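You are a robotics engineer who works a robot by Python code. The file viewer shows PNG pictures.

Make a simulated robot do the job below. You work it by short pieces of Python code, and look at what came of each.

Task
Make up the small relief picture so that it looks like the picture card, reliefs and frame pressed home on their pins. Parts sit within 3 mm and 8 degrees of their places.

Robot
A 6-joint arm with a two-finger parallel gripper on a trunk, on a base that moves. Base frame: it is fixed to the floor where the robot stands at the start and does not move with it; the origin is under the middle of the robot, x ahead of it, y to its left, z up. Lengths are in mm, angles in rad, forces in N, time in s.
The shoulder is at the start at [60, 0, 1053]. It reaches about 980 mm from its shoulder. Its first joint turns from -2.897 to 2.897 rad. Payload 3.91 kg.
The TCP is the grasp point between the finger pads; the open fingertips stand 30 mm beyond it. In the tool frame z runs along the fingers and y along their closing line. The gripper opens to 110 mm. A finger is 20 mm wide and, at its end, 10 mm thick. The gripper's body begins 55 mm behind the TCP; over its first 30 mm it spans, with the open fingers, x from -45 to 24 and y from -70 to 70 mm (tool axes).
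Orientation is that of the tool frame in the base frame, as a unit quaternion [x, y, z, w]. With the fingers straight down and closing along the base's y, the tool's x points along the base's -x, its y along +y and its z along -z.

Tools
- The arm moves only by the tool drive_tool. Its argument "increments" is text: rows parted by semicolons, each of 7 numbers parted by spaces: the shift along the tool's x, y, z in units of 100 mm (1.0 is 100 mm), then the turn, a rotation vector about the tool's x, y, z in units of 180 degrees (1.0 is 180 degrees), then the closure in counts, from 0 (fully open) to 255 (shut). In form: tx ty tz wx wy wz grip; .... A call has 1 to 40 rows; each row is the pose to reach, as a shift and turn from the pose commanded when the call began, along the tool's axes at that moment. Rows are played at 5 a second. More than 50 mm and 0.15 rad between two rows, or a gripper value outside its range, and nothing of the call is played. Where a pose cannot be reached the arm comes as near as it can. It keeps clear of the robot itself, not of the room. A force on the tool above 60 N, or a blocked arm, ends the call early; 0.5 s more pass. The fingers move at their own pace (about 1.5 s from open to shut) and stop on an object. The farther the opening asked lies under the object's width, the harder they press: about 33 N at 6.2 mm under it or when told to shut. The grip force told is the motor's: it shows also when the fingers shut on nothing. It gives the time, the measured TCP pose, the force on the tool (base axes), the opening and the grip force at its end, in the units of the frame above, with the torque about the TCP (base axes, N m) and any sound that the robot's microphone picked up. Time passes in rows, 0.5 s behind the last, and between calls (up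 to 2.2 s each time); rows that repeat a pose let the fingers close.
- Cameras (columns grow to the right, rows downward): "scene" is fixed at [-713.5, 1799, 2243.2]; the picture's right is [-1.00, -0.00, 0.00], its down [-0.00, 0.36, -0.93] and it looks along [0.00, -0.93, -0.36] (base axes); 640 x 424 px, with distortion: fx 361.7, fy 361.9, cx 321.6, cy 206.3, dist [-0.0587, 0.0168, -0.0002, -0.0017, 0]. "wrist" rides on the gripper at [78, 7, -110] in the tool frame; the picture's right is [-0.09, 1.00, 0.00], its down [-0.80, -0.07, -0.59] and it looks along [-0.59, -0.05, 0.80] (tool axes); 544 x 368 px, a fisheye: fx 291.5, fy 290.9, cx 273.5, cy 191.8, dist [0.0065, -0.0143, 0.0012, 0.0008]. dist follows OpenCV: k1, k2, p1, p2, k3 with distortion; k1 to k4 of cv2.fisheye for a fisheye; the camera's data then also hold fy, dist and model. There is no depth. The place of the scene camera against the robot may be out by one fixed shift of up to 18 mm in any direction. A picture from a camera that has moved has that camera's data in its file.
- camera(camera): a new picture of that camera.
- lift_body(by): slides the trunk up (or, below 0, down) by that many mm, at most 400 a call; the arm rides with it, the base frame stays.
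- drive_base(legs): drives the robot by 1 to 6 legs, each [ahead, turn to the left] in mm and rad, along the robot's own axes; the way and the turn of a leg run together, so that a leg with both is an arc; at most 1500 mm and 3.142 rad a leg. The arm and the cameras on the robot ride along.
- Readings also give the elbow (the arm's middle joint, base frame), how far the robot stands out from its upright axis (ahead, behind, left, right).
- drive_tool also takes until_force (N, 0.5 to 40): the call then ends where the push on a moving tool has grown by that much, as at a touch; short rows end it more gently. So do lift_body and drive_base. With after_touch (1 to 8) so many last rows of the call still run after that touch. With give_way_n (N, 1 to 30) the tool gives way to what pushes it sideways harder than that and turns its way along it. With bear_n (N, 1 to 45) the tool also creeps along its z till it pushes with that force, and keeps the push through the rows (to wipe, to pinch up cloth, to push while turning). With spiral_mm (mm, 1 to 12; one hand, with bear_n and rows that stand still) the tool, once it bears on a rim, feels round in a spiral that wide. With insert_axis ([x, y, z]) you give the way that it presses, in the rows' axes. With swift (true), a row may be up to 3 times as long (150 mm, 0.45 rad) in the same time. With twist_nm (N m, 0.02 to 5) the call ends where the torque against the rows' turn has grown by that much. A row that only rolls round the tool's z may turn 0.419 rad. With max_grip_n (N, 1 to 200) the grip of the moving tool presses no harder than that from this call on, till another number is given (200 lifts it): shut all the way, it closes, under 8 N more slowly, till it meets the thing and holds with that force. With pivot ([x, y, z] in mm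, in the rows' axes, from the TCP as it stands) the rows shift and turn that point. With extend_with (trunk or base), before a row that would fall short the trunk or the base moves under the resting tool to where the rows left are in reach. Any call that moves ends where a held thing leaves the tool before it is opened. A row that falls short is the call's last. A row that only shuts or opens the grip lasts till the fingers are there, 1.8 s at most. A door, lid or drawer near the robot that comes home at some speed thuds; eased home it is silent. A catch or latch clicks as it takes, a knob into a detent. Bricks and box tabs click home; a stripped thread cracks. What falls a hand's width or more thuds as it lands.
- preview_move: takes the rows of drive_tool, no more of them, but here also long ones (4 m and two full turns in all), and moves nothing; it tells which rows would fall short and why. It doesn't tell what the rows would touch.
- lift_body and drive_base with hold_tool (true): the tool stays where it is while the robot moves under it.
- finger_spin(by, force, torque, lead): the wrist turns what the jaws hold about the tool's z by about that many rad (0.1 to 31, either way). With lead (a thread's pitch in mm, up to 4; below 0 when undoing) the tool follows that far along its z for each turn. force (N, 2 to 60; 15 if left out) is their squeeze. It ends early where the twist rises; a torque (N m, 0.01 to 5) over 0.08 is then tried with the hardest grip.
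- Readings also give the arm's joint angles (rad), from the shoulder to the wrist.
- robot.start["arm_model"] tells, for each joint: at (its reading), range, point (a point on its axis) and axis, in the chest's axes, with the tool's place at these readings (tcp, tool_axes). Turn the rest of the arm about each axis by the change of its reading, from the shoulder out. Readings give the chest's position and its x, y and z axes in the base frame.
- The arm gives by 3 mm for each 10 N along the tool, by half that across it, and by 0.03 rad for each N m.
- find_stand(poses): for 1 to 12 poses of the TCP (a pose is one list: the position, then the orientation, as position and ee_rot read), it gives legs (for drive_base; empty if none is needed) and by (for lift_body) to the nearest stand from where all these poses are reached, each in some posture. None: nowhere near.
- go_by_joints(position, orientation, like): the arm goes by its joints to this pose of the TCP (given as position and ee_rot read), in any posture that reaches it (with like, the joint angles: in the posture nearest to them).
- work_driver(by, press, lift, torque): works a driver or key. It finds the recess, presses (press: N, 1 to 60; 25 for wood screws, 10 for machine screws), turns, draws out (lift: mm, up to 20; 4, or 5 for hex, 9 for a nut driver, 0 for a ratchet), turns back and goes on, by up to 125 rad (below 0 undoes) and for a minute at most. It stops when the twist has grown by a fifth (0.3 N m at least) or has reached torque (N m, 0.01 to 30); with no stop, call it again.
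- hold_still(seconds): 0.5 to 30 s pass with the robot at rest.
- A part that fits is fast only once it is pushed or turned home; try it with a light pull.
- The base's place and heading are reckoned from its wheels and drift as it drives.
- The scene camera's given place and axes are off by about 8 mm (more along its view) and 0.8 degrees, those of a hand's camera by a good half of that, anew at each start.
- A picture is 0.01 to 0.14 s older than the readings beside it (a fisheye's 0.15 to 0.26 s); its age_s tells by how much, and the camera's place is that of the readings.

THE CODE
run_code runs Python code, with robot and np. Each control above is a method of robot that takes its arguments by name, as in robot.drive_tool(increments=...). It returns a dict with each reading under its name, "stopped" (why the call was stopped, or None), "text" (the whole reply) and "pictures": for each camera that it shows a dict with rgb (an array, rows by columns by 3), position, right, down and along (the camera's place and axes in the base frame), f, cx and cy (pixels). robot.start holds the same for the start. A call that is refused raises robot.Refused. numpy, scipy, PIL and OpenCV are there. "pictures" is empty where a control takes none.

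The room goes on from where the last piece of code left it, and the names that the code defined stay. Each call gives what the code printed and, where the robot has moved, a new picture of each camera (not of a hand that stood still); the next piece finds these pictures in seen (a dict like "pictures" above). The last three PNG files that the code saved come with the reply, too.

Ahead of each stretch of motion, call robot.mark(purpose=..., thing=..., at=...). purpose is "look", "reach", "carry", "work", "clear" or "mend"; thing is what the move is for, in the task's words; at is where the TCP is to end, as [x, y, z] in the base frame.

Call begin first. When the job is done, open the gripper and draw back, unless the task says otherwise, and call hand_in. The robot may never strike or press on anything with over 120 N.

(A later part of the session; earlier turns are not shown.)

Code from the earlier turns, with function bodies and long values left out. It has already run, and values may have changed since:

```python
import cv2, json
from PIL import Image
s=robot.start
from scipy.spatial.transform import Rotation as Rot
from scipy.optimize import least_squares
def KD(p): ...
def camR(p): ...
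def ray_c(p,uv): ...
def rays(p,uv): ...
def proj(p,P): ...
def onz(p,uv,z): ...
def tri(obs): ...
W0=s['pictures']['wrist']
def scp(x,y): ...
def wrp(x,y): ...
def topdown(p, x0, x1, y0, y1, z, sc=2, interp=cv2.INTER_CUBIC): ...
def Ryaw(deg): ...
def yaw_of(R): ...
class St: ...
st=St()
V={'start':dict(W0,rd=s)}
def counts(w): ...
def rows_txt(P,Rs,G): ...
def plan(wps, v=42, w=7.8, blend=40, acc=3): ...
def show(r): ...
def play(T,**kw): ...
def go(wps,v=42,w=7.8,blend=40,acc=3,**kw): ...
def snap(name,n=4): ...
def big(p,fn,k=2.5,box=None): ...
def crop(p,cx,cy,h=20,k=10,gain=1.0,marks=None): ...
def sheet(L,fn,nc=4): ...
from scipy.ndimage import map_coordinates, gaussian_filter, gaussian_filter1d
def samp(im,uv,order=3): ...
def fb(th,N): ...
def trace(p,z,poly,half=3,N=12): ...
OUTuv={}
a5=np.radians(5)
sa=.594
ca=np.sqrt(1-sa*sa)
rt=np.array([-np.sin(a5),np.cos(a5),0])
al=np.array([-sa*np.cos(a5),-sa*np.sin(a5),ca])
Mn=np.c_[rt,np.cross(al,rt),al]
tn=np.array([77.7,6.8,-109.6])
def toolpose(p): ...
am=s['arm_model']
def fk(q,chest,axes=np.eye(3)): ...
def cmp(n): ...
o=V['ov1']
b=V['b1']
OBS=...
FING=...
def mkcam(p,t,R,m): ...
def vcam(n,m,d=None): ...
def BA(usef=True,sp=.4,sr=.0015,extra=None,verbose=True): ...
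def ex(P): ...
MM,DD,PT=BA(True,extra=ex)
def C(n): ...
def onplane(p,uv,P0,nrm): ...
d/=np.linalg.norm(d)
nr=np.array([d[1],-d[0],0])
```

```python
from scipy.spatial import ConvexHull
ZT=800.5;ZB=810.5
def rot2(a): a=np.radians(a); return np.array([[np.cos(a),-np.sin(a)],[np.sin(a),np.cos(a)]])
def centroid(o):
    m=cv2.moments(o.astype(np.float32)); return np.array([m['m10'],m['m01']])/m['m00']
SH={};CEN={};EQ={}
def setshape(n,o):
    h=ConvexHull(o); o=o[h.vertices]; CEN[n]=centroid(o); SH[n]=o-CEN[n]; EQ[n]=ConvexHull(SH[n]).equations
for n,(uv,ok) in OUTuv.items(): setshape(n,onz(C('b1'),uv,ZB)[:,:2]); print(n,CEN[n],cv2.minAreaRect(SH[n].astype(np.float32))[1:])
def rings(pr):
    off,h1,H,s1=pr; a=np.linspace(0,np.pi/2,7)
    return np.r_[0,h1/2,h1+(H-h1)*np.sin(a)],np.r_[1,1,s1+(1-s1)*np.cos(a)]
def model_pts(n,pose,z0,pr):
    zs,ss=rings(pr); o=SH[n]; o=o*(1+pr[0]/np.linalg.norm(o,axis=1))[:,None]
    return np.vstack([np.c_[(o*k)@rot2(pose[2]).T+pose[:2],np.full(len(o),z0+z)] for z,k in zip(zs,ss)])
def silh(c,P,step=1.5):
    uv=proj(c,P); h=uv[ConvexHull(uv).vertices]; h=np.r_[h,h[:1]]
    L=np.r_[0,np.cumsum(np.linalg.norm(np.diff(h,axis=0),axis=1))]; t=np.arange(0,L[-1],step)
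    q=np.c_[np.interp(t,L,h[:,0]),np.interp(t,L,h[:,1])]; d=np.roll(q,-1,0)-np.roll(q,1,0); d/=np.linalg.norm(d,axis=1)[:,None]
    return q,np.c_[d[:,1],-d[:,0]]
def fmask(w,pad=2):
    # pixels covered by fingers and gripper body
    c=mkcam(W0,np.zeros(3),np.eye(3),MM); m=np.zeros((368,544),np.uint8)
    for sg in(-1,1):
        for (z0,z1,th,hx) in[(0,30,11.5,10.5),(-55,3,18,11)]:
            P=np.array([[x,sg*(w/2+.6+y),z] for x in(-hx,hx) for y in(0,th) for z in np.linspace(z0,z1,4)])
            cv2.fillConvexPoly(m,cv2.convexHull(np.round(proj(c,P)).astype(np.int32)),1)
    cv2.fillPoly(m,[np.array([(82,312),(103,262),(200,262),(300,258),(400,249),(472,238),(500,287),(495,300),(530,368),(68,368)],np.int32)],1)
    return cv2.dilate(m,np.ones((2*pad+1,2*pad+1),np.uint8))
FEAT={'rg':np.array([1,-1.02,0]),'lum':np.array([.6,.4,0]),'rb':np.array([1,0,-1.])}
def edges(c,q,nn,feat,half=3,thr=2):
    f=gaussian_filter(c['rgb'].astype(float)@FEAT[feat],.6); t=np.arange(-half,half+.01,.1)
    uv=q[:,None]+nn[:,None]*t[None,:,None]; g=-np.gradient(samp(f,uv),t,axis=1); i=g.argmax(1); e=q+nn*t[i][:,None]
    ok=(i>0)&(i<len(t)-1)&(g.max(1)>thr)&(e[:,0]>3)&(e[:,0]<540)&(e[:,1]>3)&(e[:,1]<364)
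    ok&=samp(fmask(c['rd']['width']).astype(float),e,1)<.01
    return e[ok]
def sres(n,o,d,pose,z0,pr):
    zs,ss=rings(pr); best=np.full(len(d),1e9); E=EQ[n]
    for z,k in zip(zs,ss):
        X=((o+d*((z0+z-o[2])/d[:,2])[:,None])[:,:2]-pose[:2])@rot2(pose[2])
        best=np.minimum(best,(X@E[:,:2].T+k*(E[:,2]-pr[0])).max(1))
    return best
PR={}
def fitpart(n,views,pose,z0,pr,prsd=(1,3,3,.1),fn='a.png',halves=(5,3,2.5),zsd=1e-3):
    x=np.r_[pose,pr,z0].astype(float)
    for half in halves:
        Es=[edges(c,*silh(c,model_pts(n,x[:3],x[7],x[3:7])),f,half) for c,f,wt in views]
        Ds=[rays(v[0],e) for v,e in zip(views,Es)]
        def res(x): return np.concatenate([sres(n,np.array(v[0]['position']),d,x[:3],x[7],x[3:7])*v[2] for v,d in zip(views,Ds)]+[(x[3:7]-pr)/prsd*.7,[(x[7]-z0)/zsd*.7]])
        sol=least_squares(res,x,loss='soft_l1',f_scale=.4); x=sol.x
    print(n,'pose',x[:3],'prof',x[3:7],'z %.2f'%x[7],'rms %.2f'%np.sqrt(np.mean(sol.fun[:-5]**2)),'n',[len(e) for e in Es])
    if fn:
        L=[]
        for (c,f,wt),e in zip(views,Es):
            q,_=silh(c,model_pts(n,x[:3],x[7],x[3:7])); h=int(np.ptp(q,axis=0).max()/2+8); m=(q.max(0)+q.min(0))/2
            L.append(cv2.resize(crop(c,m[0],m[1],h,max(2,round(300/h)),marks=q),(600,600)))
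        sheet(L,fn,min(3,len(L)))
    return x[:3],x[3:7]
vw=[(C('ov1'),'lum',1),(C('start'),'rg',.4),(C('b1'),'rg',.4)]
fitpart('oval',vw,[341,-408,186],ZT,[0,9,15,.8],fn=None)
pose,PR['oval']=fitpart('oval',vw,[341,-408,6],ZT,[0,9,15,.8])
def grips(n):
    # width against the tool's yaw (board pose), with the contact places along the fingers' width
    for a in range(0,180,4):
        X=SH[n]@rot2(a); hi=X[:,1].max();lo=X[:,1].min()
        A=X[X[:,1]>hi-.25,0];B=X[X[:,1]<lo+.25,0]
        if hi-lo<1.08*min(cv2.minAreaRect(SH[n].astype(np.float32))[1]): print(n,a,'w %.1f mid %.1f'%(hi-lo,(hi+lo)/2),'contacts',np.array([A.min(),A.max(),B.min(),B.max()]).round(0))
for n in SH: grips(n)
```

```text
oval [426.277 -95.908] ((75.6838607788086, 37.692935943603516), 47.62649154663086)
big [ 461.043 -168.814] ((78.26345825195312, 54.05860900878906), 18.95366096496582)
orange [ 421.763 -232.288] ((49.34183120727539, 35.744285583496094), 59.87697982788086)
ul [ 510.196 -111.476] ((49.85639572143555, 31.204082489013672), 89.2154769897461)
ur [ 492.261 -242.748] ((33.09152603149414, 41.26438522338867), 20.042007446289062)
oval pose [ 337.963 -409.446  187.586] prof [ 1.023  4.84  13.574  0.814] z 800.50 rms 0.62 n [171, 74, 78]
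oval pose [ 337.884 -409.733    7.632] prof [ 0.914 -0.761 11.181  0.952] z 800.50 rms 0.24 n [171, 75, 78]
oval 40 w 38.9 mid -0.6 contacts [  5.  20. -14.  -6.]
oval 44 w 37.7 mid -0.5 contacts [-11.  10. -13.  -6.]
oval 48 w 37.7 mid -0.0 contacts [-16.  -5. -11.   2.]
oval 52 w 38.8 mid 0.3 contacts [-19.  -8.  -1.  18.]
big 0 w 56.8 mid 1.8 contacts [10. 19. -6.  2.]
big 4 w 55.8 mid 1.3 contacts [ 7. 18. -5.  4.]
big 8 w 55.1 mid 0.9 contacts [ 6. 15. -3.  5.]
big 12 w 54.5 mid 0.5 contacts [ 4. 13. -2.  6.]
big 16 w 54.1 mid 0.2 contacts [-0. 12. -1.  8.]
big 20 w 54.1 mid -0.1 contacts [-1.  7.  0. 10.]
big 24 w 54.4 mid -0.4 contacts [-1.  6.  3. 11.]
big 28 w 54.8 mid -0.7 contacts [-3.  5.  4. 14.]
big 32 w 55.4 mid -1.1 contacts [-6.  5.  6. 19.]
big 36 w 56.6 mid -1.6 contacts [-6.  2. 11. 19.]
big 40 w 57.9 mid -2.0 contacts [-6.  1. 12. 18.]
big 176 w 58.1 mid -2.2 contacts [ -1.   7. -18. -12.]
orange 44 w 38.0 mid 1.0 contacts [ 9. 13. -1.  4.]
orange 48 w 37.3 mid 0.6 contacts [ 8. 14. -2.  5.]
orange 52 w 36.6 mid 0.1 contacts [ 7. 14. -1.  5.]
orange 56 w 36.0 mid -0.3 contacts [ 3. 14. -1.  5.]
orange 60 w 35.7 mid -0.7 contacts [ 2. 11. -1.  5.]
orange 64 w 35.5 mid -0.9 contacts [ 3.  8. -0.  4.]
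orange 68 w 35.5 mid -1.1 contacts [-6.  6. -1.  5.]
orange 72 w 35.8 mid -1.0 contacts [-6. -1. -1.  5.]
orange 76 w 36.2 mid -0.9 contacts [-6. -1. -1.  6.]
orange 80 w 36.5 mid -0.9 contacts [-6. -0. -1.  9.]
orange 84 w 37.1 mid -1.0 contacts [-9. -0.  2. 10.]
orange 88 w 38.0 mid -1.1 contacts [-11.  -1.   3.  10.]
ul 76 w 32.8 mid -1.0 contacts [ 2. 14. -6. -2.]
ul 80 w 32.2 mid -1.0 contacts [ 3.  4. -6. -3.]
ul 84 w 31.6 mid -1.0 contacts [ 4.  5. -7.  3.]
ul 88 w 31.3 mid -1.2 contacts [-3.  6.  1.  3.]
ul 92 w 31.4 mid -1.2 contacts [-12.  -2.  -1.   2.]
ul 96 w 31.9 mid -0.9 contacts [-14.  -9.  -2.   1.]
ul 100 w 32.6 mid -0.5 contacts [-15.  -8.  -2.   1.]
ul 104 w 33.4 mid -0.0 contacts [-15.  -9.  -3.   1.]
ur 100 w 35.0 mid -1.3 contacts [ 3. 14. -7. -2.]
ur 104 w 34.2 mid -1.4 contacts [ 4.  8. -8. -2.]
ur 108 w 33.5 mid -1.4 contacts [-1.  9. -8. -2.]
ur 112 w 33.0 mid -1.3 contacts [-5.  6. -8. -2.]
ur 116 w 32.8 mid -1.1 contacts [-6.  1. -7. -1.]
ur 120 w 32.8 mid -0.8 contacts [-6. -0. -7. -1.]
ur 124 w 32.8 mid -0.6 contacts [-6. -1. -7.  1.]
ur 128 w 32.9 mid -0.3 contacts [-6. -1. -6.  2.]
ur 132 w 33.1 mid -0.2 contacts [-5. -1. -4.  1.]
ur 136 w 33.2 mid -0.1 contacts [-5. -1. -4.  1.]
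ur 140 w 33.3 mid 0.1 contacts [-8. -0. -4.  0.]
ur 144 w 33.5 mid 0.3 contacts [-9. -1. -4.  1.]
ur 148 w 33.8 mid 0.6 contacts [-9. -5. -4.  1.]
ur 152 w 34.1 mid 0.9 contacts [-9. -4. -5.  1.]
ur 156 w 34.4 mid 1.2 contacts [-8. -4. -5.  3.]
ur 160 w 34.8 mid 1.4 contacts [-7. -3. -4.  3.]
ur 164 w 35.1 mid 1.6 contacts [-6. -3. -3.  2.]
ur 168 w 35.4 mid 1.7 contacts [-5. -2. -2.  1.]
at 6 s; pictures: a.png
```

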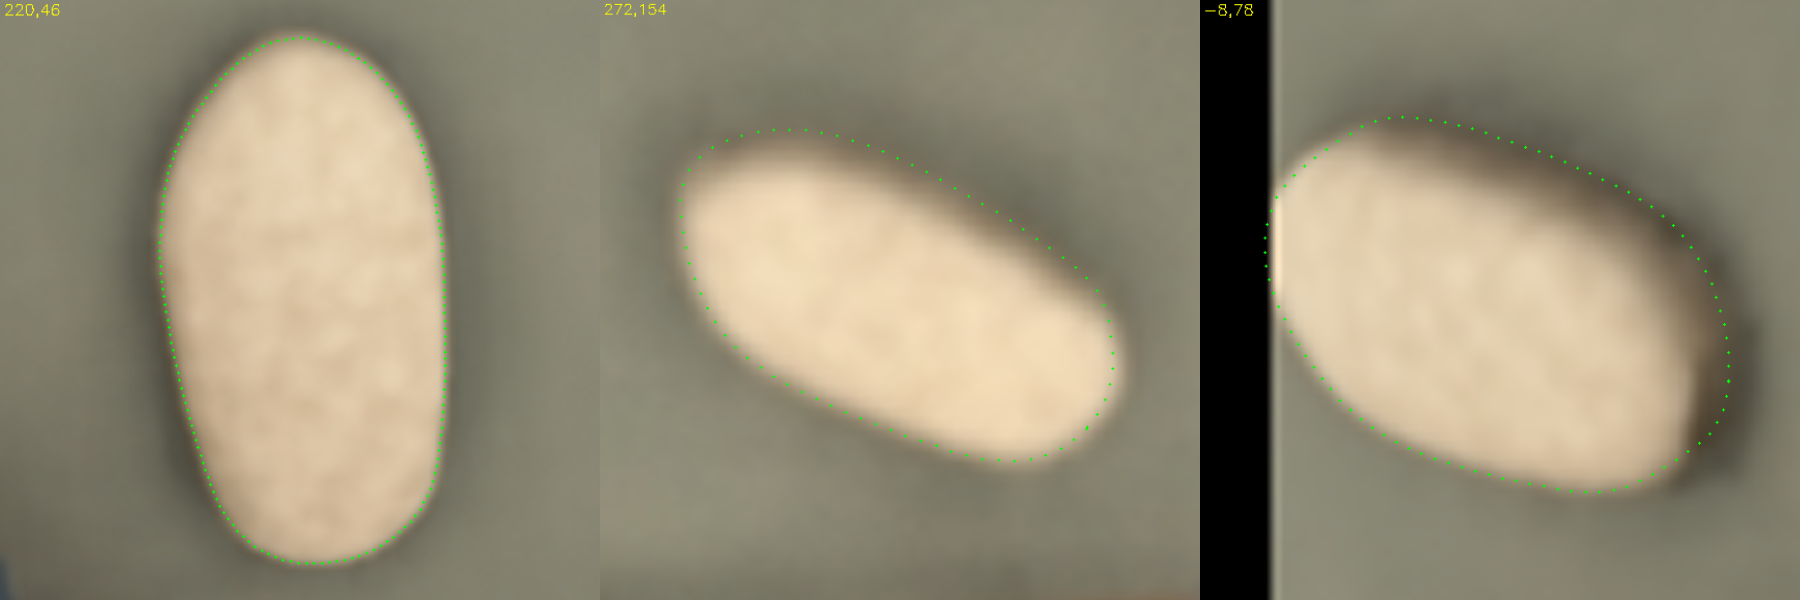

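```python
gy=53.6; g=pose[:2]+rot2(gy)@[-6,-.2]
def hold(T,g,n=1): 
    e=np.repeat(T[-1:],n,0); e[:,4]=g; return np.r_[T,e]
robot.mark(purpose='reach',thing='oval relief',at=[g[0],g[1],833.5])
r=play(hold(plan([[g[0],g[1],833.8,gy]],v=22,acc=2),counts(27)))
p=snap('ov2',8); cmp('ov2'); big(p,'b.png')
pose2,pr=fitpart('oval',[(C('ov2'),'rg',1)],pose,ZT,[.5,8,15,.8])
```

```text
t 8.3 pos [335.7, -415.4, 832.3] yaw 53.59 zax [ 0.  0. -1.] F [0.0, 0.2, 0.2] T [0.01, 0.0, 0.01] w 37.9 gf 33.0 stop None
    {'joint angles': [0.986, 0.682, 0.0, 1.937, -0.002, 0.524, -1.918], "joints allow a turn about the tool's z of": [4.887, -1.047], 'chest position': [0.4, 0.8, 1053.4]}
ov2 cmd (array([ 334.484, -414.681,  833.8  ]), np.float64(53.6)) 
 cam [ 335.772 -415.627  833.425] 53.51 [ 0.  0. -1.] 
 fk  [ 335.566 -415.031  833.527] 53.50 [-0.002  0.001 -1.   ] 
 rd  [335.7, -415.4, 832.3] 53.59 [ 0.  0. -1.]
oval pose [ 339.499 -410.006    8.361] prof [ 0.595  9.184 15.24   0.849] z 800.50 rms 0.22 n [151]
at 8 s; pictures: scene, wrist, b.png, a.png
```

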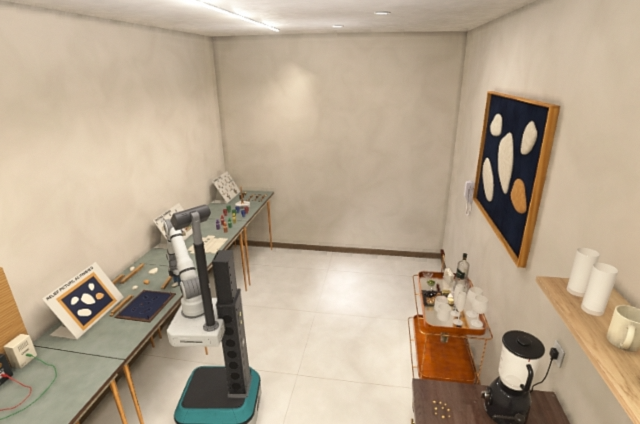

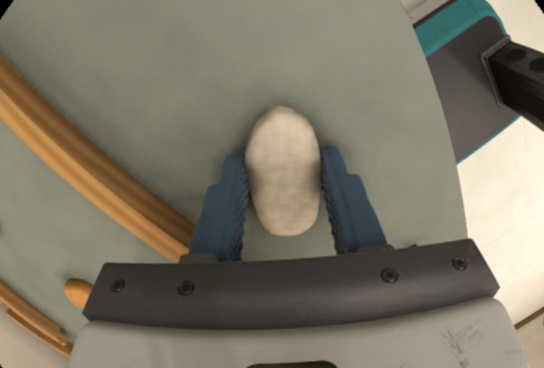

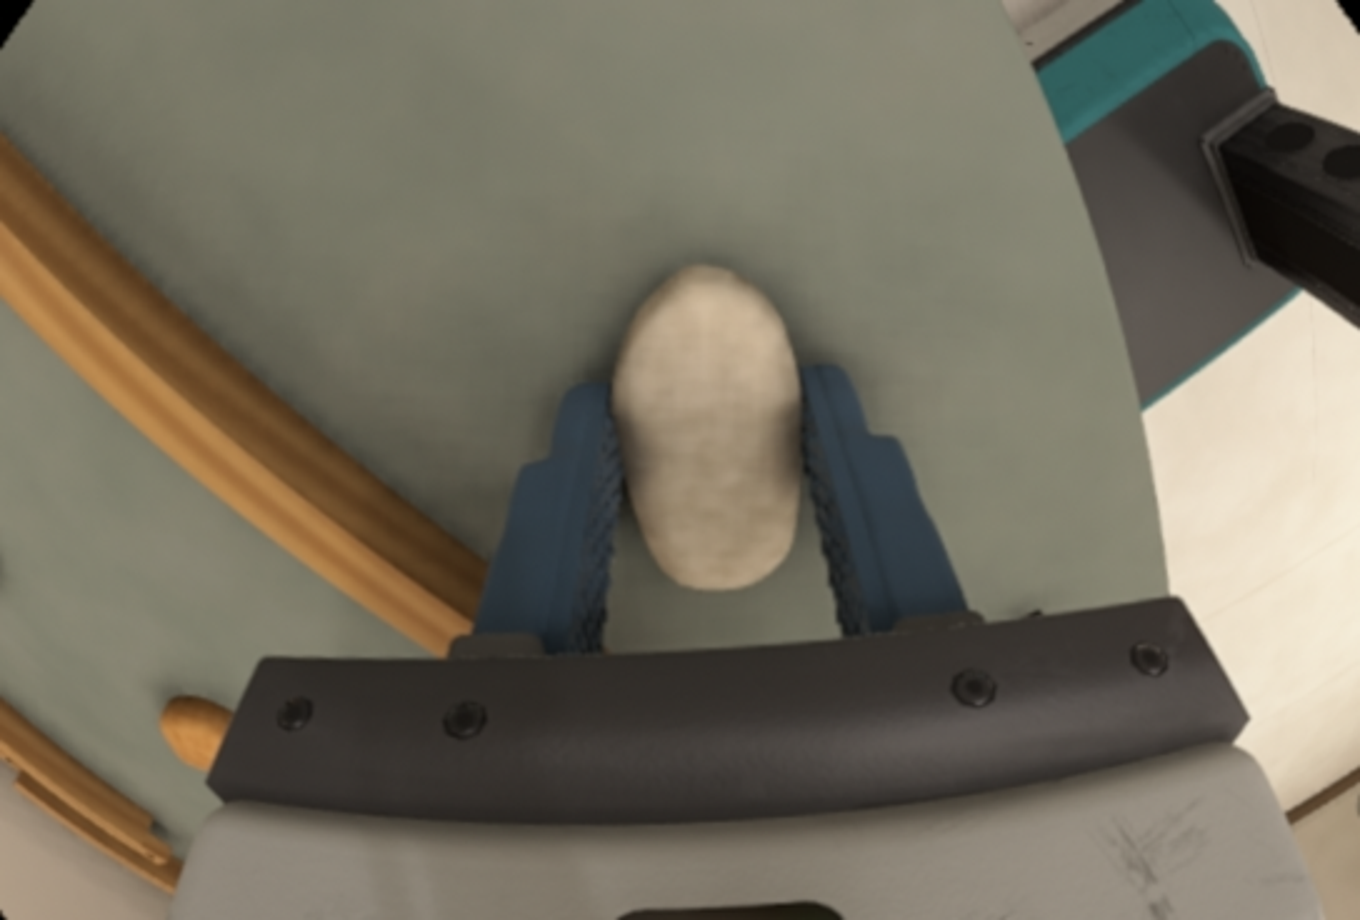

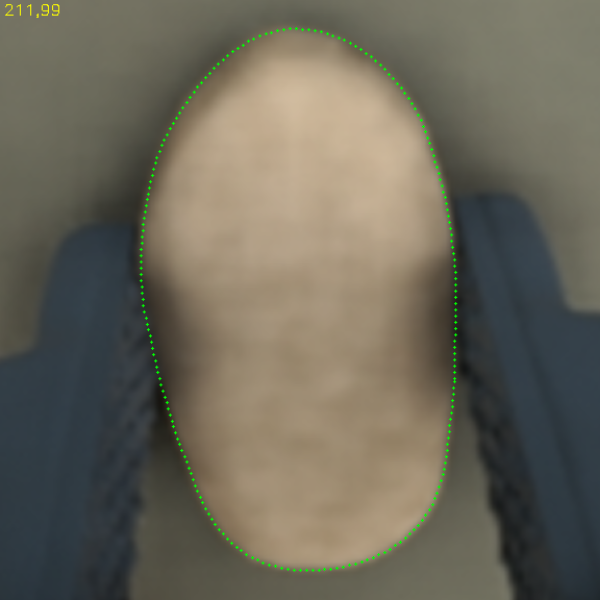

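```python
def inhand(view,pose,z0):
    t,R=C(view)['tool']; y=yaw_of(R)
    return dict(off=rot2(-y)@(pose[:2]-t[:2]),dy=y-pose[2],dz=t[2]-z0)
def target(n,h,cen=None,ang=0):
    c=CEN[n] if cen is None else cen; y=h['dy']+ang
    return np.r_[c-rot2(y)@h['off'],ZB+h['dz'],y]
H=inhand('ov2',pose2,ZT); tg=target('oval',H); print(H,tg)
robot.mark(purpose='carry',thing='oval relief',at=list(tg[:3]))
r=go([[st.p[0],st.p[1],890,st.yaw],[tg[0],tg[1],890,tg[3]],[tg[0],tg[1],tg[2]+20,tg[3]]])
p=snap('ov3',8); cmp('ov3'); big(p,'b.png')
c=C('ov3'); z0=c['tool'][0][2]-H['dz']
pose3,pr=fitpart('oval',[(c,'rb',1)],np.r_[CEN['oval'],0],z0,[.5,8,15,.8])
```

```text
{'off': array([6.735, 0.346]), 'dy': np.float64(45.15138081088711), 'dz': np.float64(32.925379247057776)} [ 421.772 -100.928  843.425   45.151]
t 11.3 pos [422.2, -101.3, 860.6] yaw 45.18 zax [-0.005  0.002 -1.   ] F [0.5, 0.1, -0.6] T [0.01, -0.02, 0.01] w 37.8 gf 33.3 stop None
    {'joint angles': [0.274, 0.445, 0.0, 2.321, 0.003, 0.38, -1.063], "joints allow a turn about the tool's z of": [4.014, -1.92], 'chest position': [0.5, 0.8, 1053.4]}
ov3 cmd (array([ 421.772, -100.928,  863.425]), np.float64(45.15138081088711)) 
 cam [ 422.832 -101.256  861.707] 45.07 [-0.004  0.003 -1.   ] 
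 fk  [ 422.818 -100.681  862.919] 45.05 [-0.004  0.002 -1.   ] 
 rd  [422.2, -101.3, 860.6] 45.18 [-0.005  0.002 -1.   ]
oval pose [427.131 -96.21   -0.153] prof [ 0.67   8.464 14.171  0.923] z 828.78 rms 0.13 n [153]
at 11 s; pictures: scene, wrist, b.png, a.png
```

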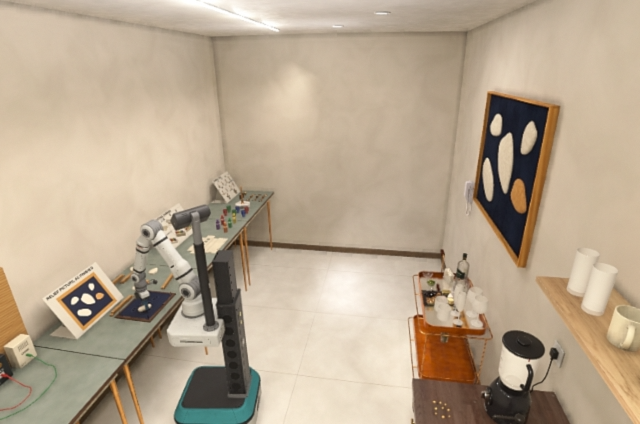

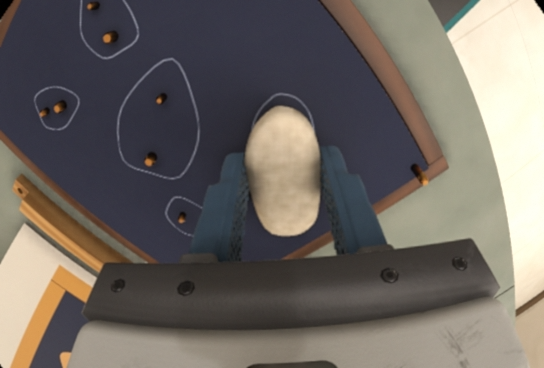

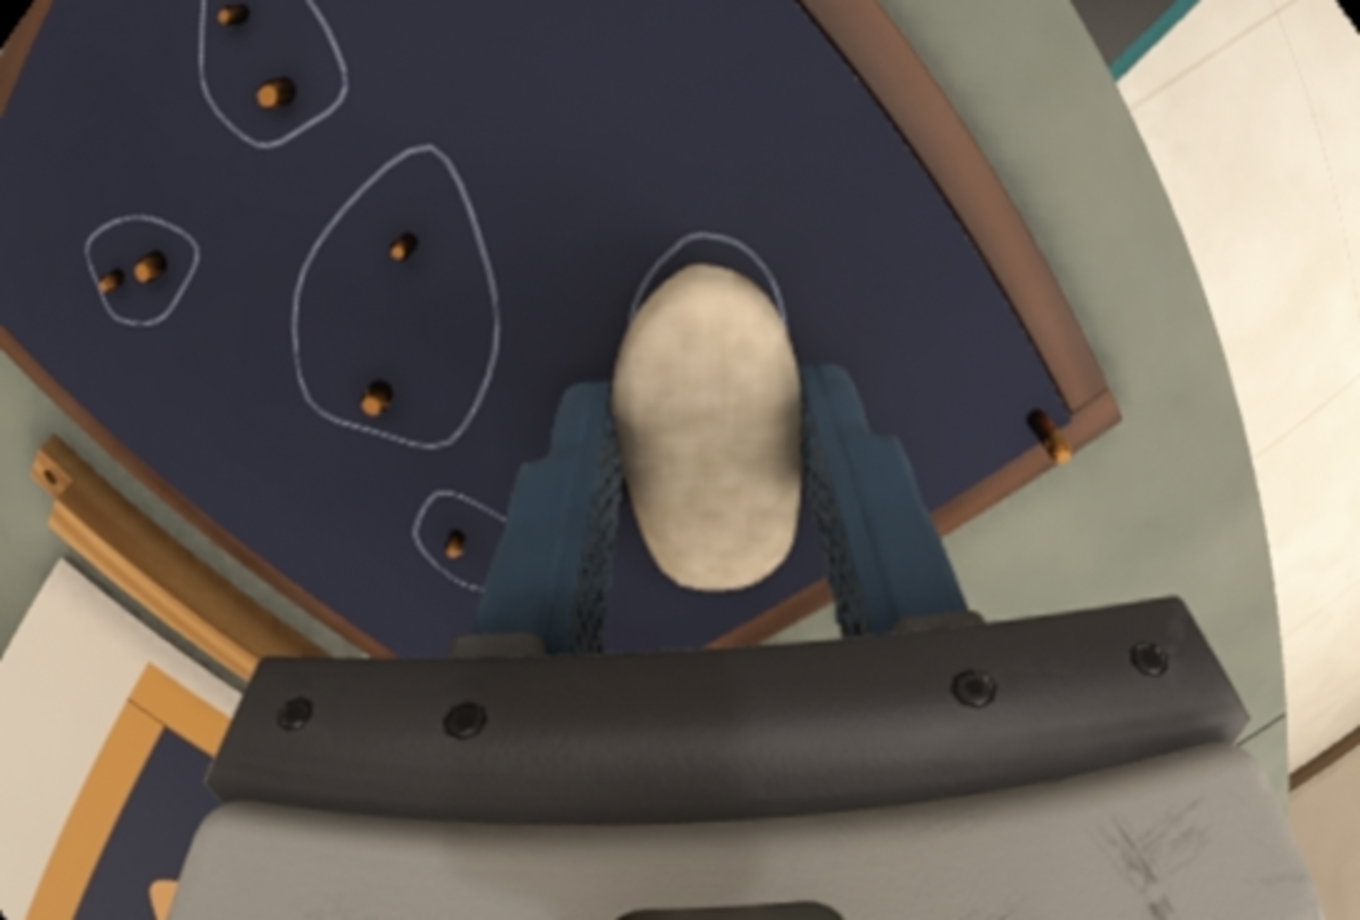

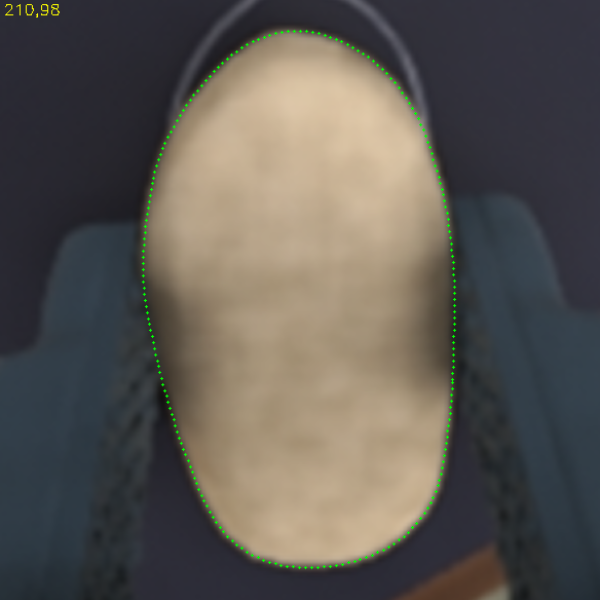

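```python
def blob(p,uv,h=6,sign=1,lev=.72):
    im=p['rgb'].astype(float); f=(im[...,0]+im[...,1]*.7)*sign
    t=np.arange(-h,h+.01,.2); U=np.stack(np.meshgrid(uv[0]+t,uv[1]+t),-1); I=samp(f,U); I[np.hypot(*np.meshgrid(t,t))>h]=I.min()
    lo=np.percentile(I,35); Wt=np.clip((I-lo)/(I.max()-lo)-lev,0,.12)
    n,lab=cv2.connectedComponents((Wt>0).astype(np.uint8)); Wt*=lab==lab.ravel()[I.argmax()]
    return (U*Wt[...,None]).sum((0,1))/Wt.sum()
b1p=dict(orB=(472,338),orS=(409,328),urB=(498,482),urS=(484,509),bgB=(682,429),bgS=(612,341),ulB=(854,461),ulS=(804,471),ovB=(866,250),ovS=(795,208),FL=(1052,71),FR=(217,155),BL=(975,580))
o3p=dict(orB=(268,97),orS=(225,17),urB=(144,271),urS=(106,285),bgB=(372,405),bgS=(398,252),ulS=(452,551),FL=(1063,456))
for v,dct in (('b1',b1p),('ov3',o3p)):
    for n,q in dct.items(): OBS.setdefault(n,{})[v]=(*blob(V[v],wrp(*q)),.35)
OBS['rFL']['ov3']=(*wrp(1122,419),.8)
sheet([crop(V[v],*OBS[n][v][:2],10,10,marks=OBS[n][v][:2]) for v,dct in (('b1',b1p),('ov3',o3p)) for n in dct],'a.png',7)
def ex(P):
    z=np.array([P[k][2] for k in P if k[:2] in('or','ur','bg','ul','ov')])
    return np.r_[(P['hA'][2]-P['hB'][2])/.2,(P['FR'][2]-P['FL'][2])/.2,(P['rFR'][2]-P['rFL'][2])/.2,(np.linalg.norm(P['hA']-P['hB'])-np.linalg.norm(P['FR']-P['FL']))/.3,(z-z.mean())/.2]
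MM,DD,PT=BA(True,extra=ex)
def resamp(o,step=1.):
    h=np.r_[o,o[:1]]; L=np.r_[0,np.cumsum(np.linalg.norm(np.diff(h,axis=0),axis=1))]; t=np.arange(0,L[-1],step)
    return np.c_[np.interp(t,L,h[:,0]),np.interp(t,L,h[:,1])]
def ridge(c,o,z,half=4):
    q=proj(c,np.c_[o,np.full(len(o),z)]); d=np.roll(q,-1,0)-np.roll(q,1,0); d/=np.linalg.norm(d,axis=1)[:,None]; nn=np.c_[d[:,1],-d[:,0]]
    im=c['rgb'].astype(float); t=np.arange(-half,half+.01,.1); uv=q[:,None]+nn[:,None]*t[None,:,None]
    I=samp(gaussian_filter(im[...,1],.5),uv); I-=np.percentile(I,25,axis=1)[:,None]; pk=I.max(1); Wt=np.clip(I-.5*pk[:,None],0,None)
    tt=(Wt*t).sum(1)/(Wt.sum(1)+1e-9); e=q+nn*tt[:,None]
    ok=(pk>12)&(Wt[:,0]==0)&(Wt[:,-1]==0)&(samp(im[...,0]-im[...,2],uv,1).max(1)<3)&(samp(fmask(c['rd']['width']).astype(float),uv,1).max(1)<.01)&(e[:,0]>4)&(e[:,0]<539)&(e[:,1]>4)&(e[:,1]<363)
    return e[ok]
def sdist(n,X): return (X@EQ[n][:,:2].T+EQ[n][:,2]).max(1)
def regboard(c,names,half=4,x0=(0,0,0,0),zsd=1.):
    piv=np.array([455,-165.]); x=np.array(x0,float)
    for hf in (half,3):
        E={n:ridge(c,(resamp(SH[n])+CEN[n]-piv)@rot2(x[2]).T+piv+x[:2],ZB+x[3],hf) for n in names}; E={n:e for n,e in E.items() if len(e)>5}
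        def res(x): return np.concatenate([sdist(n,(onz(c,e,ZB+x[3])[:,:2]-piv-x[:2])@rot2(x[2])+piv-CEN[n]) for n,e in E.items()]+[[x[3]/zsd*.5]])
        sol=least_squares(res,x,loss='soft_l1',f_scale=.2); x=sol.x
    print('board shift',x,'med %.2f'%np.median(np.abs(sol.fun)),{n:len(e) for n,e in E.items()})
    return x,(lambda P:(np.array(P)[...,:2]-piv)@rot2(x[2]).T+piv+x[:2])
for zb in (809.5,810.5,811.5):
    ZB=zb
    for n,(uv,ok) in OUTuv.items(): setshape(n,onz(C('b1'),uv,ZB)[:,:2])
    x,tf=regboard(C('ov3'),['oval','big','orange','ul']); print(zb,tf(CEN['oval']))
```

```text
cost 31.458707358522787 dof 62 
m [ 2.335 -4.351  4.891] [-0.066  6.602  4.319 -0.5  ] sd [0.662 0.404 1.054] [2.282 1.99  1.682 1.801] f [ 9.505 29.732  0.697]
  b1 [-0.231 -0.001 -0.875] [ 0.406 -0.083  0.501]
  ov1 [0.096 0.154 0.241] [ 0.094 -0.371  0.14 ]
  ov3 [0.256 0.03  0.566] [-0.137 -0.029 -0.271]
  start [-0.121 -0.184  0.068] [-0.081  0.465 -0.646]
  hA [ 418.021 -351.597  820.191] [0.557 0.597 1.244]
  hB [ 416.732 -611.748  820.163] [0.834 0.908 1.256]
  FR [ 332.104 -279.034  828.711] [0.605 0.594 1.175]
  FL [375.32  -22.382 828.688] [0.566 0.632 1.174]
  orB [ 426.819 -221.883  817.245] [0.571 0.555 1.353]
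  orS [ 416.529 -242.585  817.232] [0.551 0.639 1.353]
  urB [ 486.434 -236.268  817.248] [0.779 0.667 1.355]
  rFR [ 305.158 -299.02   804.568] [0.754 0.827 1.36 ]
  rFL [355.961   5.084 804.569] [0.699 1.047 1.368]
  cA1 [ 426.891 -342.258  820.436] [0.713 0.736 1.366]
  cA2 [ 409.217 -342.545  819.653] [0.69  0.731 1.348]
  cB1 [ 426.808 -622.554  818.591] [2.976 3.085 4.088]
  cB2 [ 406.549 -619.14   822.042] [2.402 2.785 3.716]
  urS [ 498.37  -247.769  817.239] [0.844 0.749 1.36 ]
  bgB [ 480.796 -161.802  817.232] [0.775 0.435 1.359]
  bgS [ 440.837 -175.604  817.236] [0.62  0.427 1.359]
  ulS [ 510.092 -120.895  817.232] [0.919 0.473 1.357]
board shift [ 0.101  0.092 -0.024 -0.173] med 0.07 {'oval': 42, 'big': 215, 'orange': 90, 'ul': 47}
809.5 [426.193 -95.697]
board shift [ 0.183 -0.044 -0.023 -0.484] med 0.07 {'oval': 42, 'big': 214, 'orange': 90, 'ul': 47}
810.5 [425.925 -95.963]
board shift [ 0.265 -0.177 -0.026 -0.794] med 0.07 {'oval': 42, 'big': 213, 'orange': 90, 'ul': 47}
811.5 [425.662 -96.224]
at 11 s; pictures: a.png
```

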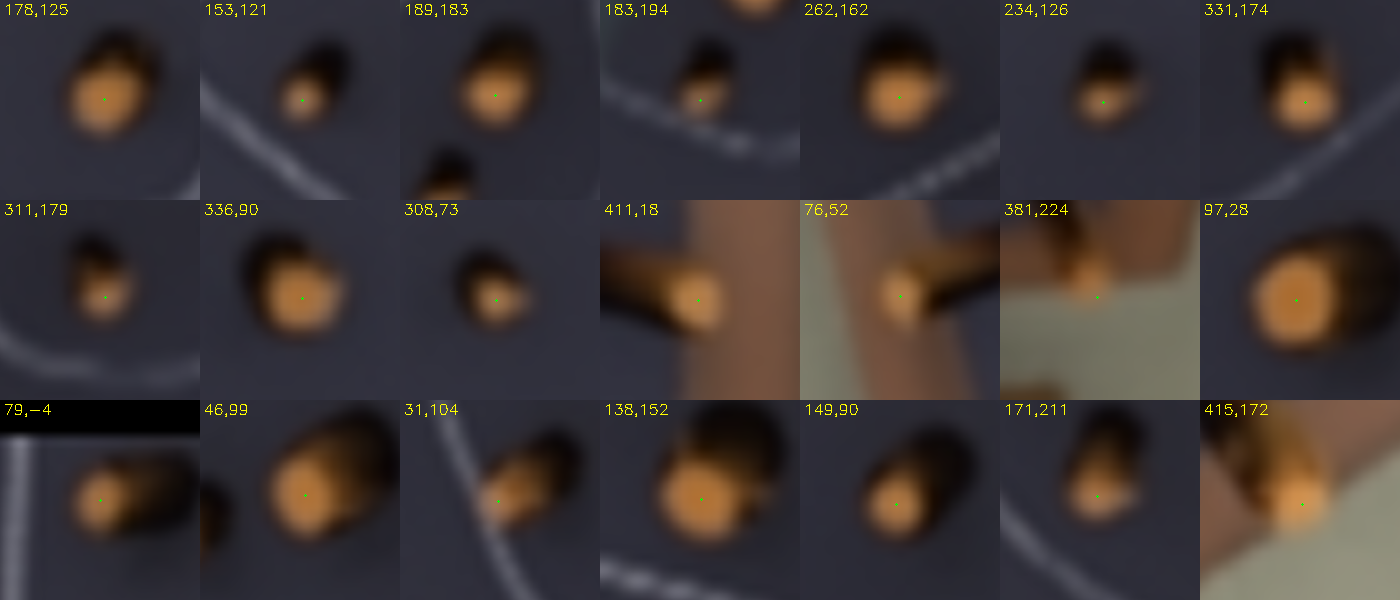

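```python
OBS['BL']={'b1':(390.0,232.0,.5)}
ZB=809.6;ZT=800.1
for n,(uv,ok) in OUTuv.items(): setshape(n,onz(C('b1'),uv,ZB)[:,:2])
c=C('ov3'); x,tf=regboard(c,['oval','big','orange','ul'])
z0=c['tool'][0][2]-33.2
pose3,pr=fitpart('oval',[(c,'rb',1)],np.r_[CEN['oval'],0],z0,[.5,8,15,.85],fn=None)
d=tf(CEN['oval'])-pose3[:2]; print(d,z0-ZB)
P=st.p+np.r_[d,0]; y=st.yaw-pose3[2]+x[2]
r=go([[P[0],P[1],P[2]-6,y],[P[0],P[1],841,y]],v=3,blend=2,acc=1,until_force=6)
print(r['text'])
p=snap('ov4',4); cmp('ov4'); big(p,'b.png')
```

```text
board shift [ 0.109  0.078 -0.023 -0.206] med 0.07 {'oval': 42, 'big': 214, 'orange': 90, 'ul': 47}
oval pose [427.496 -96.086  -0.197] prof [ 0.685  8.492 14.232  0.923] z 829.07 rms 0.13 n [152]
[-1.33   0.362] 19.472999101749338
t 13.3 pos [420.5, -100.0, 850.8] yaw 45.18 zax [-0.005  0.002 -1.   ] F [0.7, -0.7, -0.9] T [-0.01, 0.0, 0.01] w 37.8 gf 32.9 stop stopped in row 7: the force on the tool changed by as much as was asked; the commanded pose now lies on the row's line, as far along as the tool got
    {'joint angles': [0.274, 0.475, 0.0, 2.33, 0.003, 0.342, -1.065], "joints allow a turn about the tool's z of": [4.014, -1.92], 'chest position': [0.6, 0.8, 1053.4], 'stopped in row 7': "the force on the tool changed by as much as was asked; the commanded pose now lies on the row's line, as far along as the tool got"}
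STOPPED: commanded pose unknown
time: 13.3
position: [420.5, -100.0, 850.8]
ee_rot: [-0.384, 0.923, 0.002, -0.002]
wrist_force: [0.7, -0.7, -0.9]
wrist_torque: [-0.01, 0.0, 0.01]
width: 37.8
grip_force: 32.9
joint angles: [0.274, 0.475, 0.0, 2.33, 0.003, 0.342, -1.065]
elbow: [266.8, -57.8, 1392.4]
joints allow a turn about the tool's z of: [4.014, -1.92]
trunk travel left (down, up): [-478.0, 132.0]
robot x, y, heading: [1.0, -1.0, -0.003]
stands out: [477.0, 260.0, 263.0, 263.0]
chest position: [0.6, 0.8, 1053.4]
chest axes: [[1.0, 0.0, -0.0003], [0.0, 1.0, 0.0], [0.0003, 0.0, 1.0]]
stopped in row 7: the force on the tool changed by as much as was asked; the commanded pose now lies on the row's line, as far along as the tool got
ov4 cmd (array([ 420.442, -100.565,  841.   ]), np.float64(45.325349988477136)) 
 cam [ 420.526 -100.631  849.477] 45.03 [-0.004  0.002 -1.   ] 
 fk  [420.032 -99.919 850.132] 45.16 [-0.005  0.002 -1.   ] 
 rd  [420.5, -100.0, 850.8] 45.18 [-0.005  0.002 -1.   ]
at 13 s; pictures: scene, wrist, b.png
```

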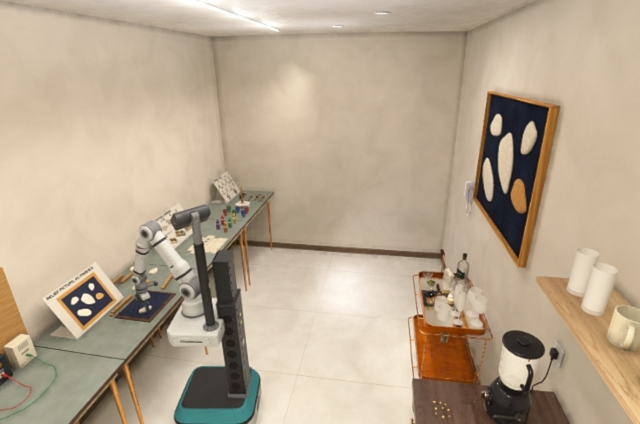

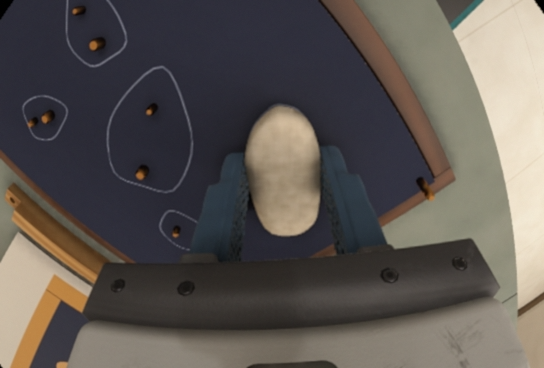

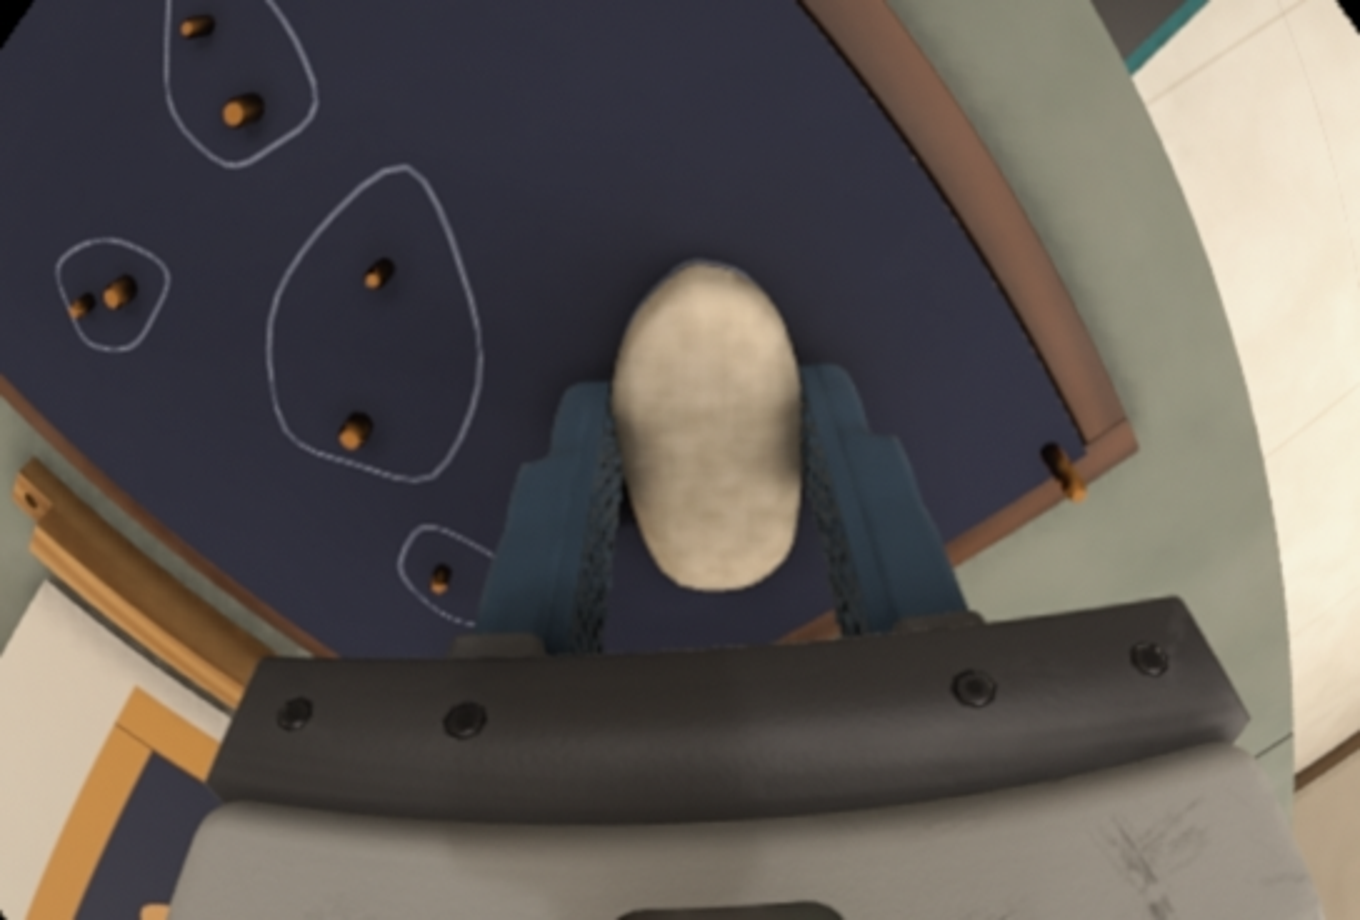

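```python
c=C('ov4'); x,tf=regboard(c,['big','orange','ul'])
z0=c['tool'][0][2]-33.2
pose4,pr=fitpart('oval',[(c,'rb',1)],np.r_[CEN['oval'],0],z0,[.5,8,15,.85],fn=None)
print(tf(CEN['oval'])-pose4[:2],z0-ZB-x[3])
for n in ('ovB','ovS','ulB'): PT[n]=onz(C('b1'),OBS[n]['b1'][:2],817.24)[0]
for n,k in dict(oval='ov',big='bg',orange='or',ul='ul',ur='ur').items():
    a,b=PT[k+'B'][:2]-CEN[n],PT[k+'S'][:2]-CEN[n]; print(n,a,b,(a+b)/2,np.linalg.norm(a-b),np.degrees(np.arctan2(*(a-b)[::-1])))
```

```text
board shift [-0.381  0.744 -0.147  0.262] med 0.07 {'big': 214, 'orange': 96, 'ul': 48}
oval pose [425.121 -95.346  -0.286] prof [ 0.746  8.374 14.235  0.91 ] z 816.28 rms 0.15 n [153]
[0.704 0.35 ] 6.4152056066632595
oval [2.069 8.661] [-16.312 -11.53 ] [-7.122 -1.435] 27.304427607946785 47.6856890197021
big [19.847  7.049] [-20.111  -6.754] [-0.132  0.147] 42.27542073479287 19.05571802080105
orange [ 5.139 10.661] [ -5.15  -10.041] [-0.006  0.31 ] 23.117929878157398 63.57061656147335
ul [-0.544  9.895] [-0.01  -9.567] [-0.277  0.164] 19.469307069745387 91.56981875394062
ur [-5.885  6.636] [ 6.051 -4.864] [0.083 0.886] 16.574499635425493 136.0646166292138
at 13 s; pictures: none, as the robot has not moved
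```

```python
st.p[2]=850.
robot.mark(purpose='work',thing='oval relief',at=[421,-100.3,842.8])
P=st.p+[.5,.25,0]
r=go([[P[0],P[1],849.5,st.yaw],[P[0],P[1],835,st.yaw]],v=2,blend=1,acc=1,until_force=24)
p=snap('ov5',4); cmp('ov5')
c=C('ov5'); x,tf=regboard(c,['big','orange','ul'])
z0=c['tool'][0][2]-33.2
pose4,pr=fitpart('oval',[(c,'rb',1)],np.r_[CEN['oval'],0],z0,[.5,8,15,.85])
print(tf(CEN['oval'])-pose4[:2],z0-ZB-x[3])
```

```text
t 15.8 pos [421.2, -101.6, 843.9] yaw 45.18 zax [-0.003  0.001 -1.   ] F [-2.6, -0.4, 1.2] T [-0.01, -0.01, 0.02] w 37.8 gf 33.2 stop stopped in row 9: the force on the tool changed by as much as was asked; the commanded pose now lies on the row's line, as far along as the tool got
    {'joint angles': [0.272, 0.489, 0.0, 2.327, 0.0, 0.332, -1.061], "joints allow a turn about the tool's z of": [4.014, -1.92], 'chest position': [0.2, 0.8, 1053.2], 'heard': 'snap', 'stopped in row 9': "the force on the tool changed by as much as was asked; the commanded pose now lies on the row's line, as far along as the tool got"}
STOPPED: commanded pose unknown
ov5 cmd (array([ 420.942, -100.315,  835.   ]), np.float64(45.325349988477136)) 
 cam [ 420.479 -101.709  844.808] 45.09 [-0.004  0.002 -1.   ] 
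 fk  [420.627 -99.612 845.32 ] 45.21 [-0.006  0.002 -1.   ] 
 rd  [421.2, -101.6, 843.9] 45.18 [-0.003  0.001 -1.   ]
board shift [-0.632 -0.048 -0.241  1.162] med 0.07 {'big': 214, 'orange': 96, 'ul': 48}
oval pose [424.963 -96.517  -0.229] prof [ 0.685  9.439 15.208  0.866] z 811.61 rms 0.15 n [152]
[0.725 0.775] 0.8461494133763725
at 16 s; pictures: scene, wrist, a.png
```

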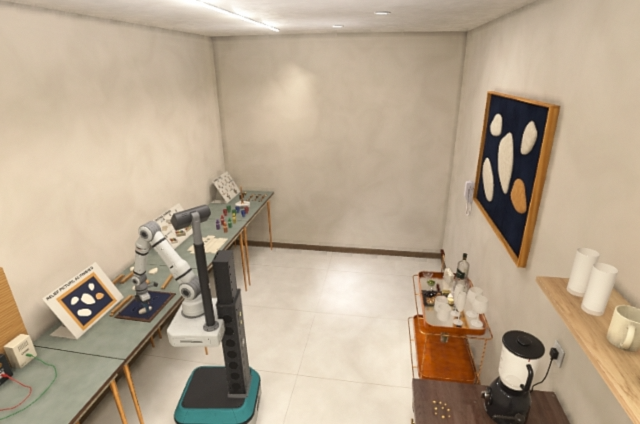

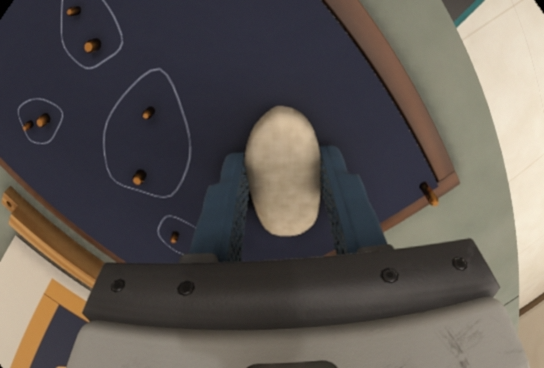

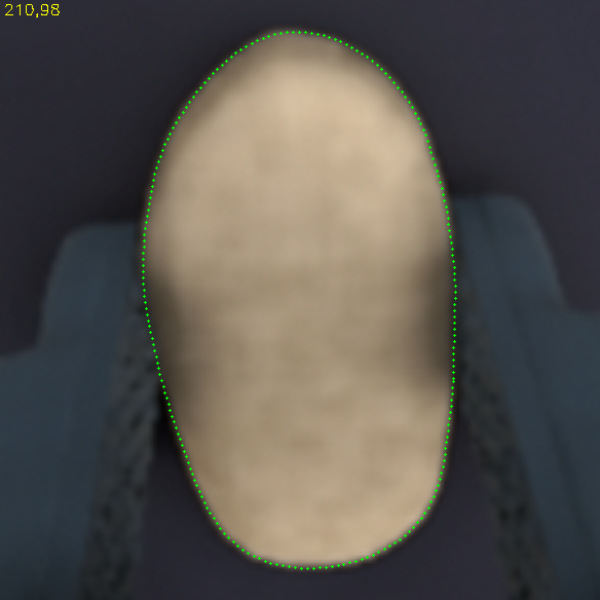

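```python
def resync():
    r=st.last; p=robot.camera(camera='wrist')['pictures']['wrist']
    t,_=toolpose(p); t2,_=fk(r['joint angles'],r['chest position'],r['chest axes'])
    st.p[2]=(t[2]+t2[2]-.7+r['position'][2])/3+.3; return st.p[2]
print(resync())
r=go([[st.p[0],st.p[1],st.p[2]+4,st.yaw]],v=.8,acc=1,until_force=5)
if r['stopped']: print(resync())
p=snap('ov6',4); cmp('ov6')
c=C('ov6'); x,tf=regboard(c,['big','orange','ul']); print(c['tool'][0][2]-33.2-ZB-x[3])
```

```text
844.7427298377337
t 17.9 pos [421.2, -101.7, 843.9] yaw 45.18 zax [-0.003  0.001 -1.   ] F [-0.8, 0.7, -2.8] T [-0.02, 0.0, 0.05] w 37.8 gf 33.6 stop stopped in row 7: the force on the tool changed by as much as was asked; the commanded pose now lies on the row's line, as far along as the tool got
    {'joint angles': [0.274, 0.489, 0.0, 2.327, 0.0, 0.33, -1.061], "joints allow a turn about the tool's z of": [4.014, -1.92], 'chest position': [0.5, 0.8, 1053.4], 'stopped in row 7': "the force on the tool changed by as much as was asked; the commanded pose now lies on the row's line, as far along as the tool got"}
STOPPED: commanded pose unknown
844.7674569874746
ov6 cmd (array([ 420.942, -100.315,  844.767]), np.float64(45.325349988477136)) 
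 cam [ 420.458 -101.779  844.811] 45.12 [-0.004  0.002 -1.   ] 
 fk  [ 421.058 -100.444  845.392] 45.09 [-0.004  0.001 -1.   ] 
 rd  [421.2, -101.7, 843.9] 45.18 [-0.003  0.001 -1.   ]
board shift [-0.611 -0.1   -0.206  1.177] med 0.06 {'big': 214, 'orange': 96, 'ul': 48}
0.8336216841928845
at 18 s; pictures: scene, wrist
```

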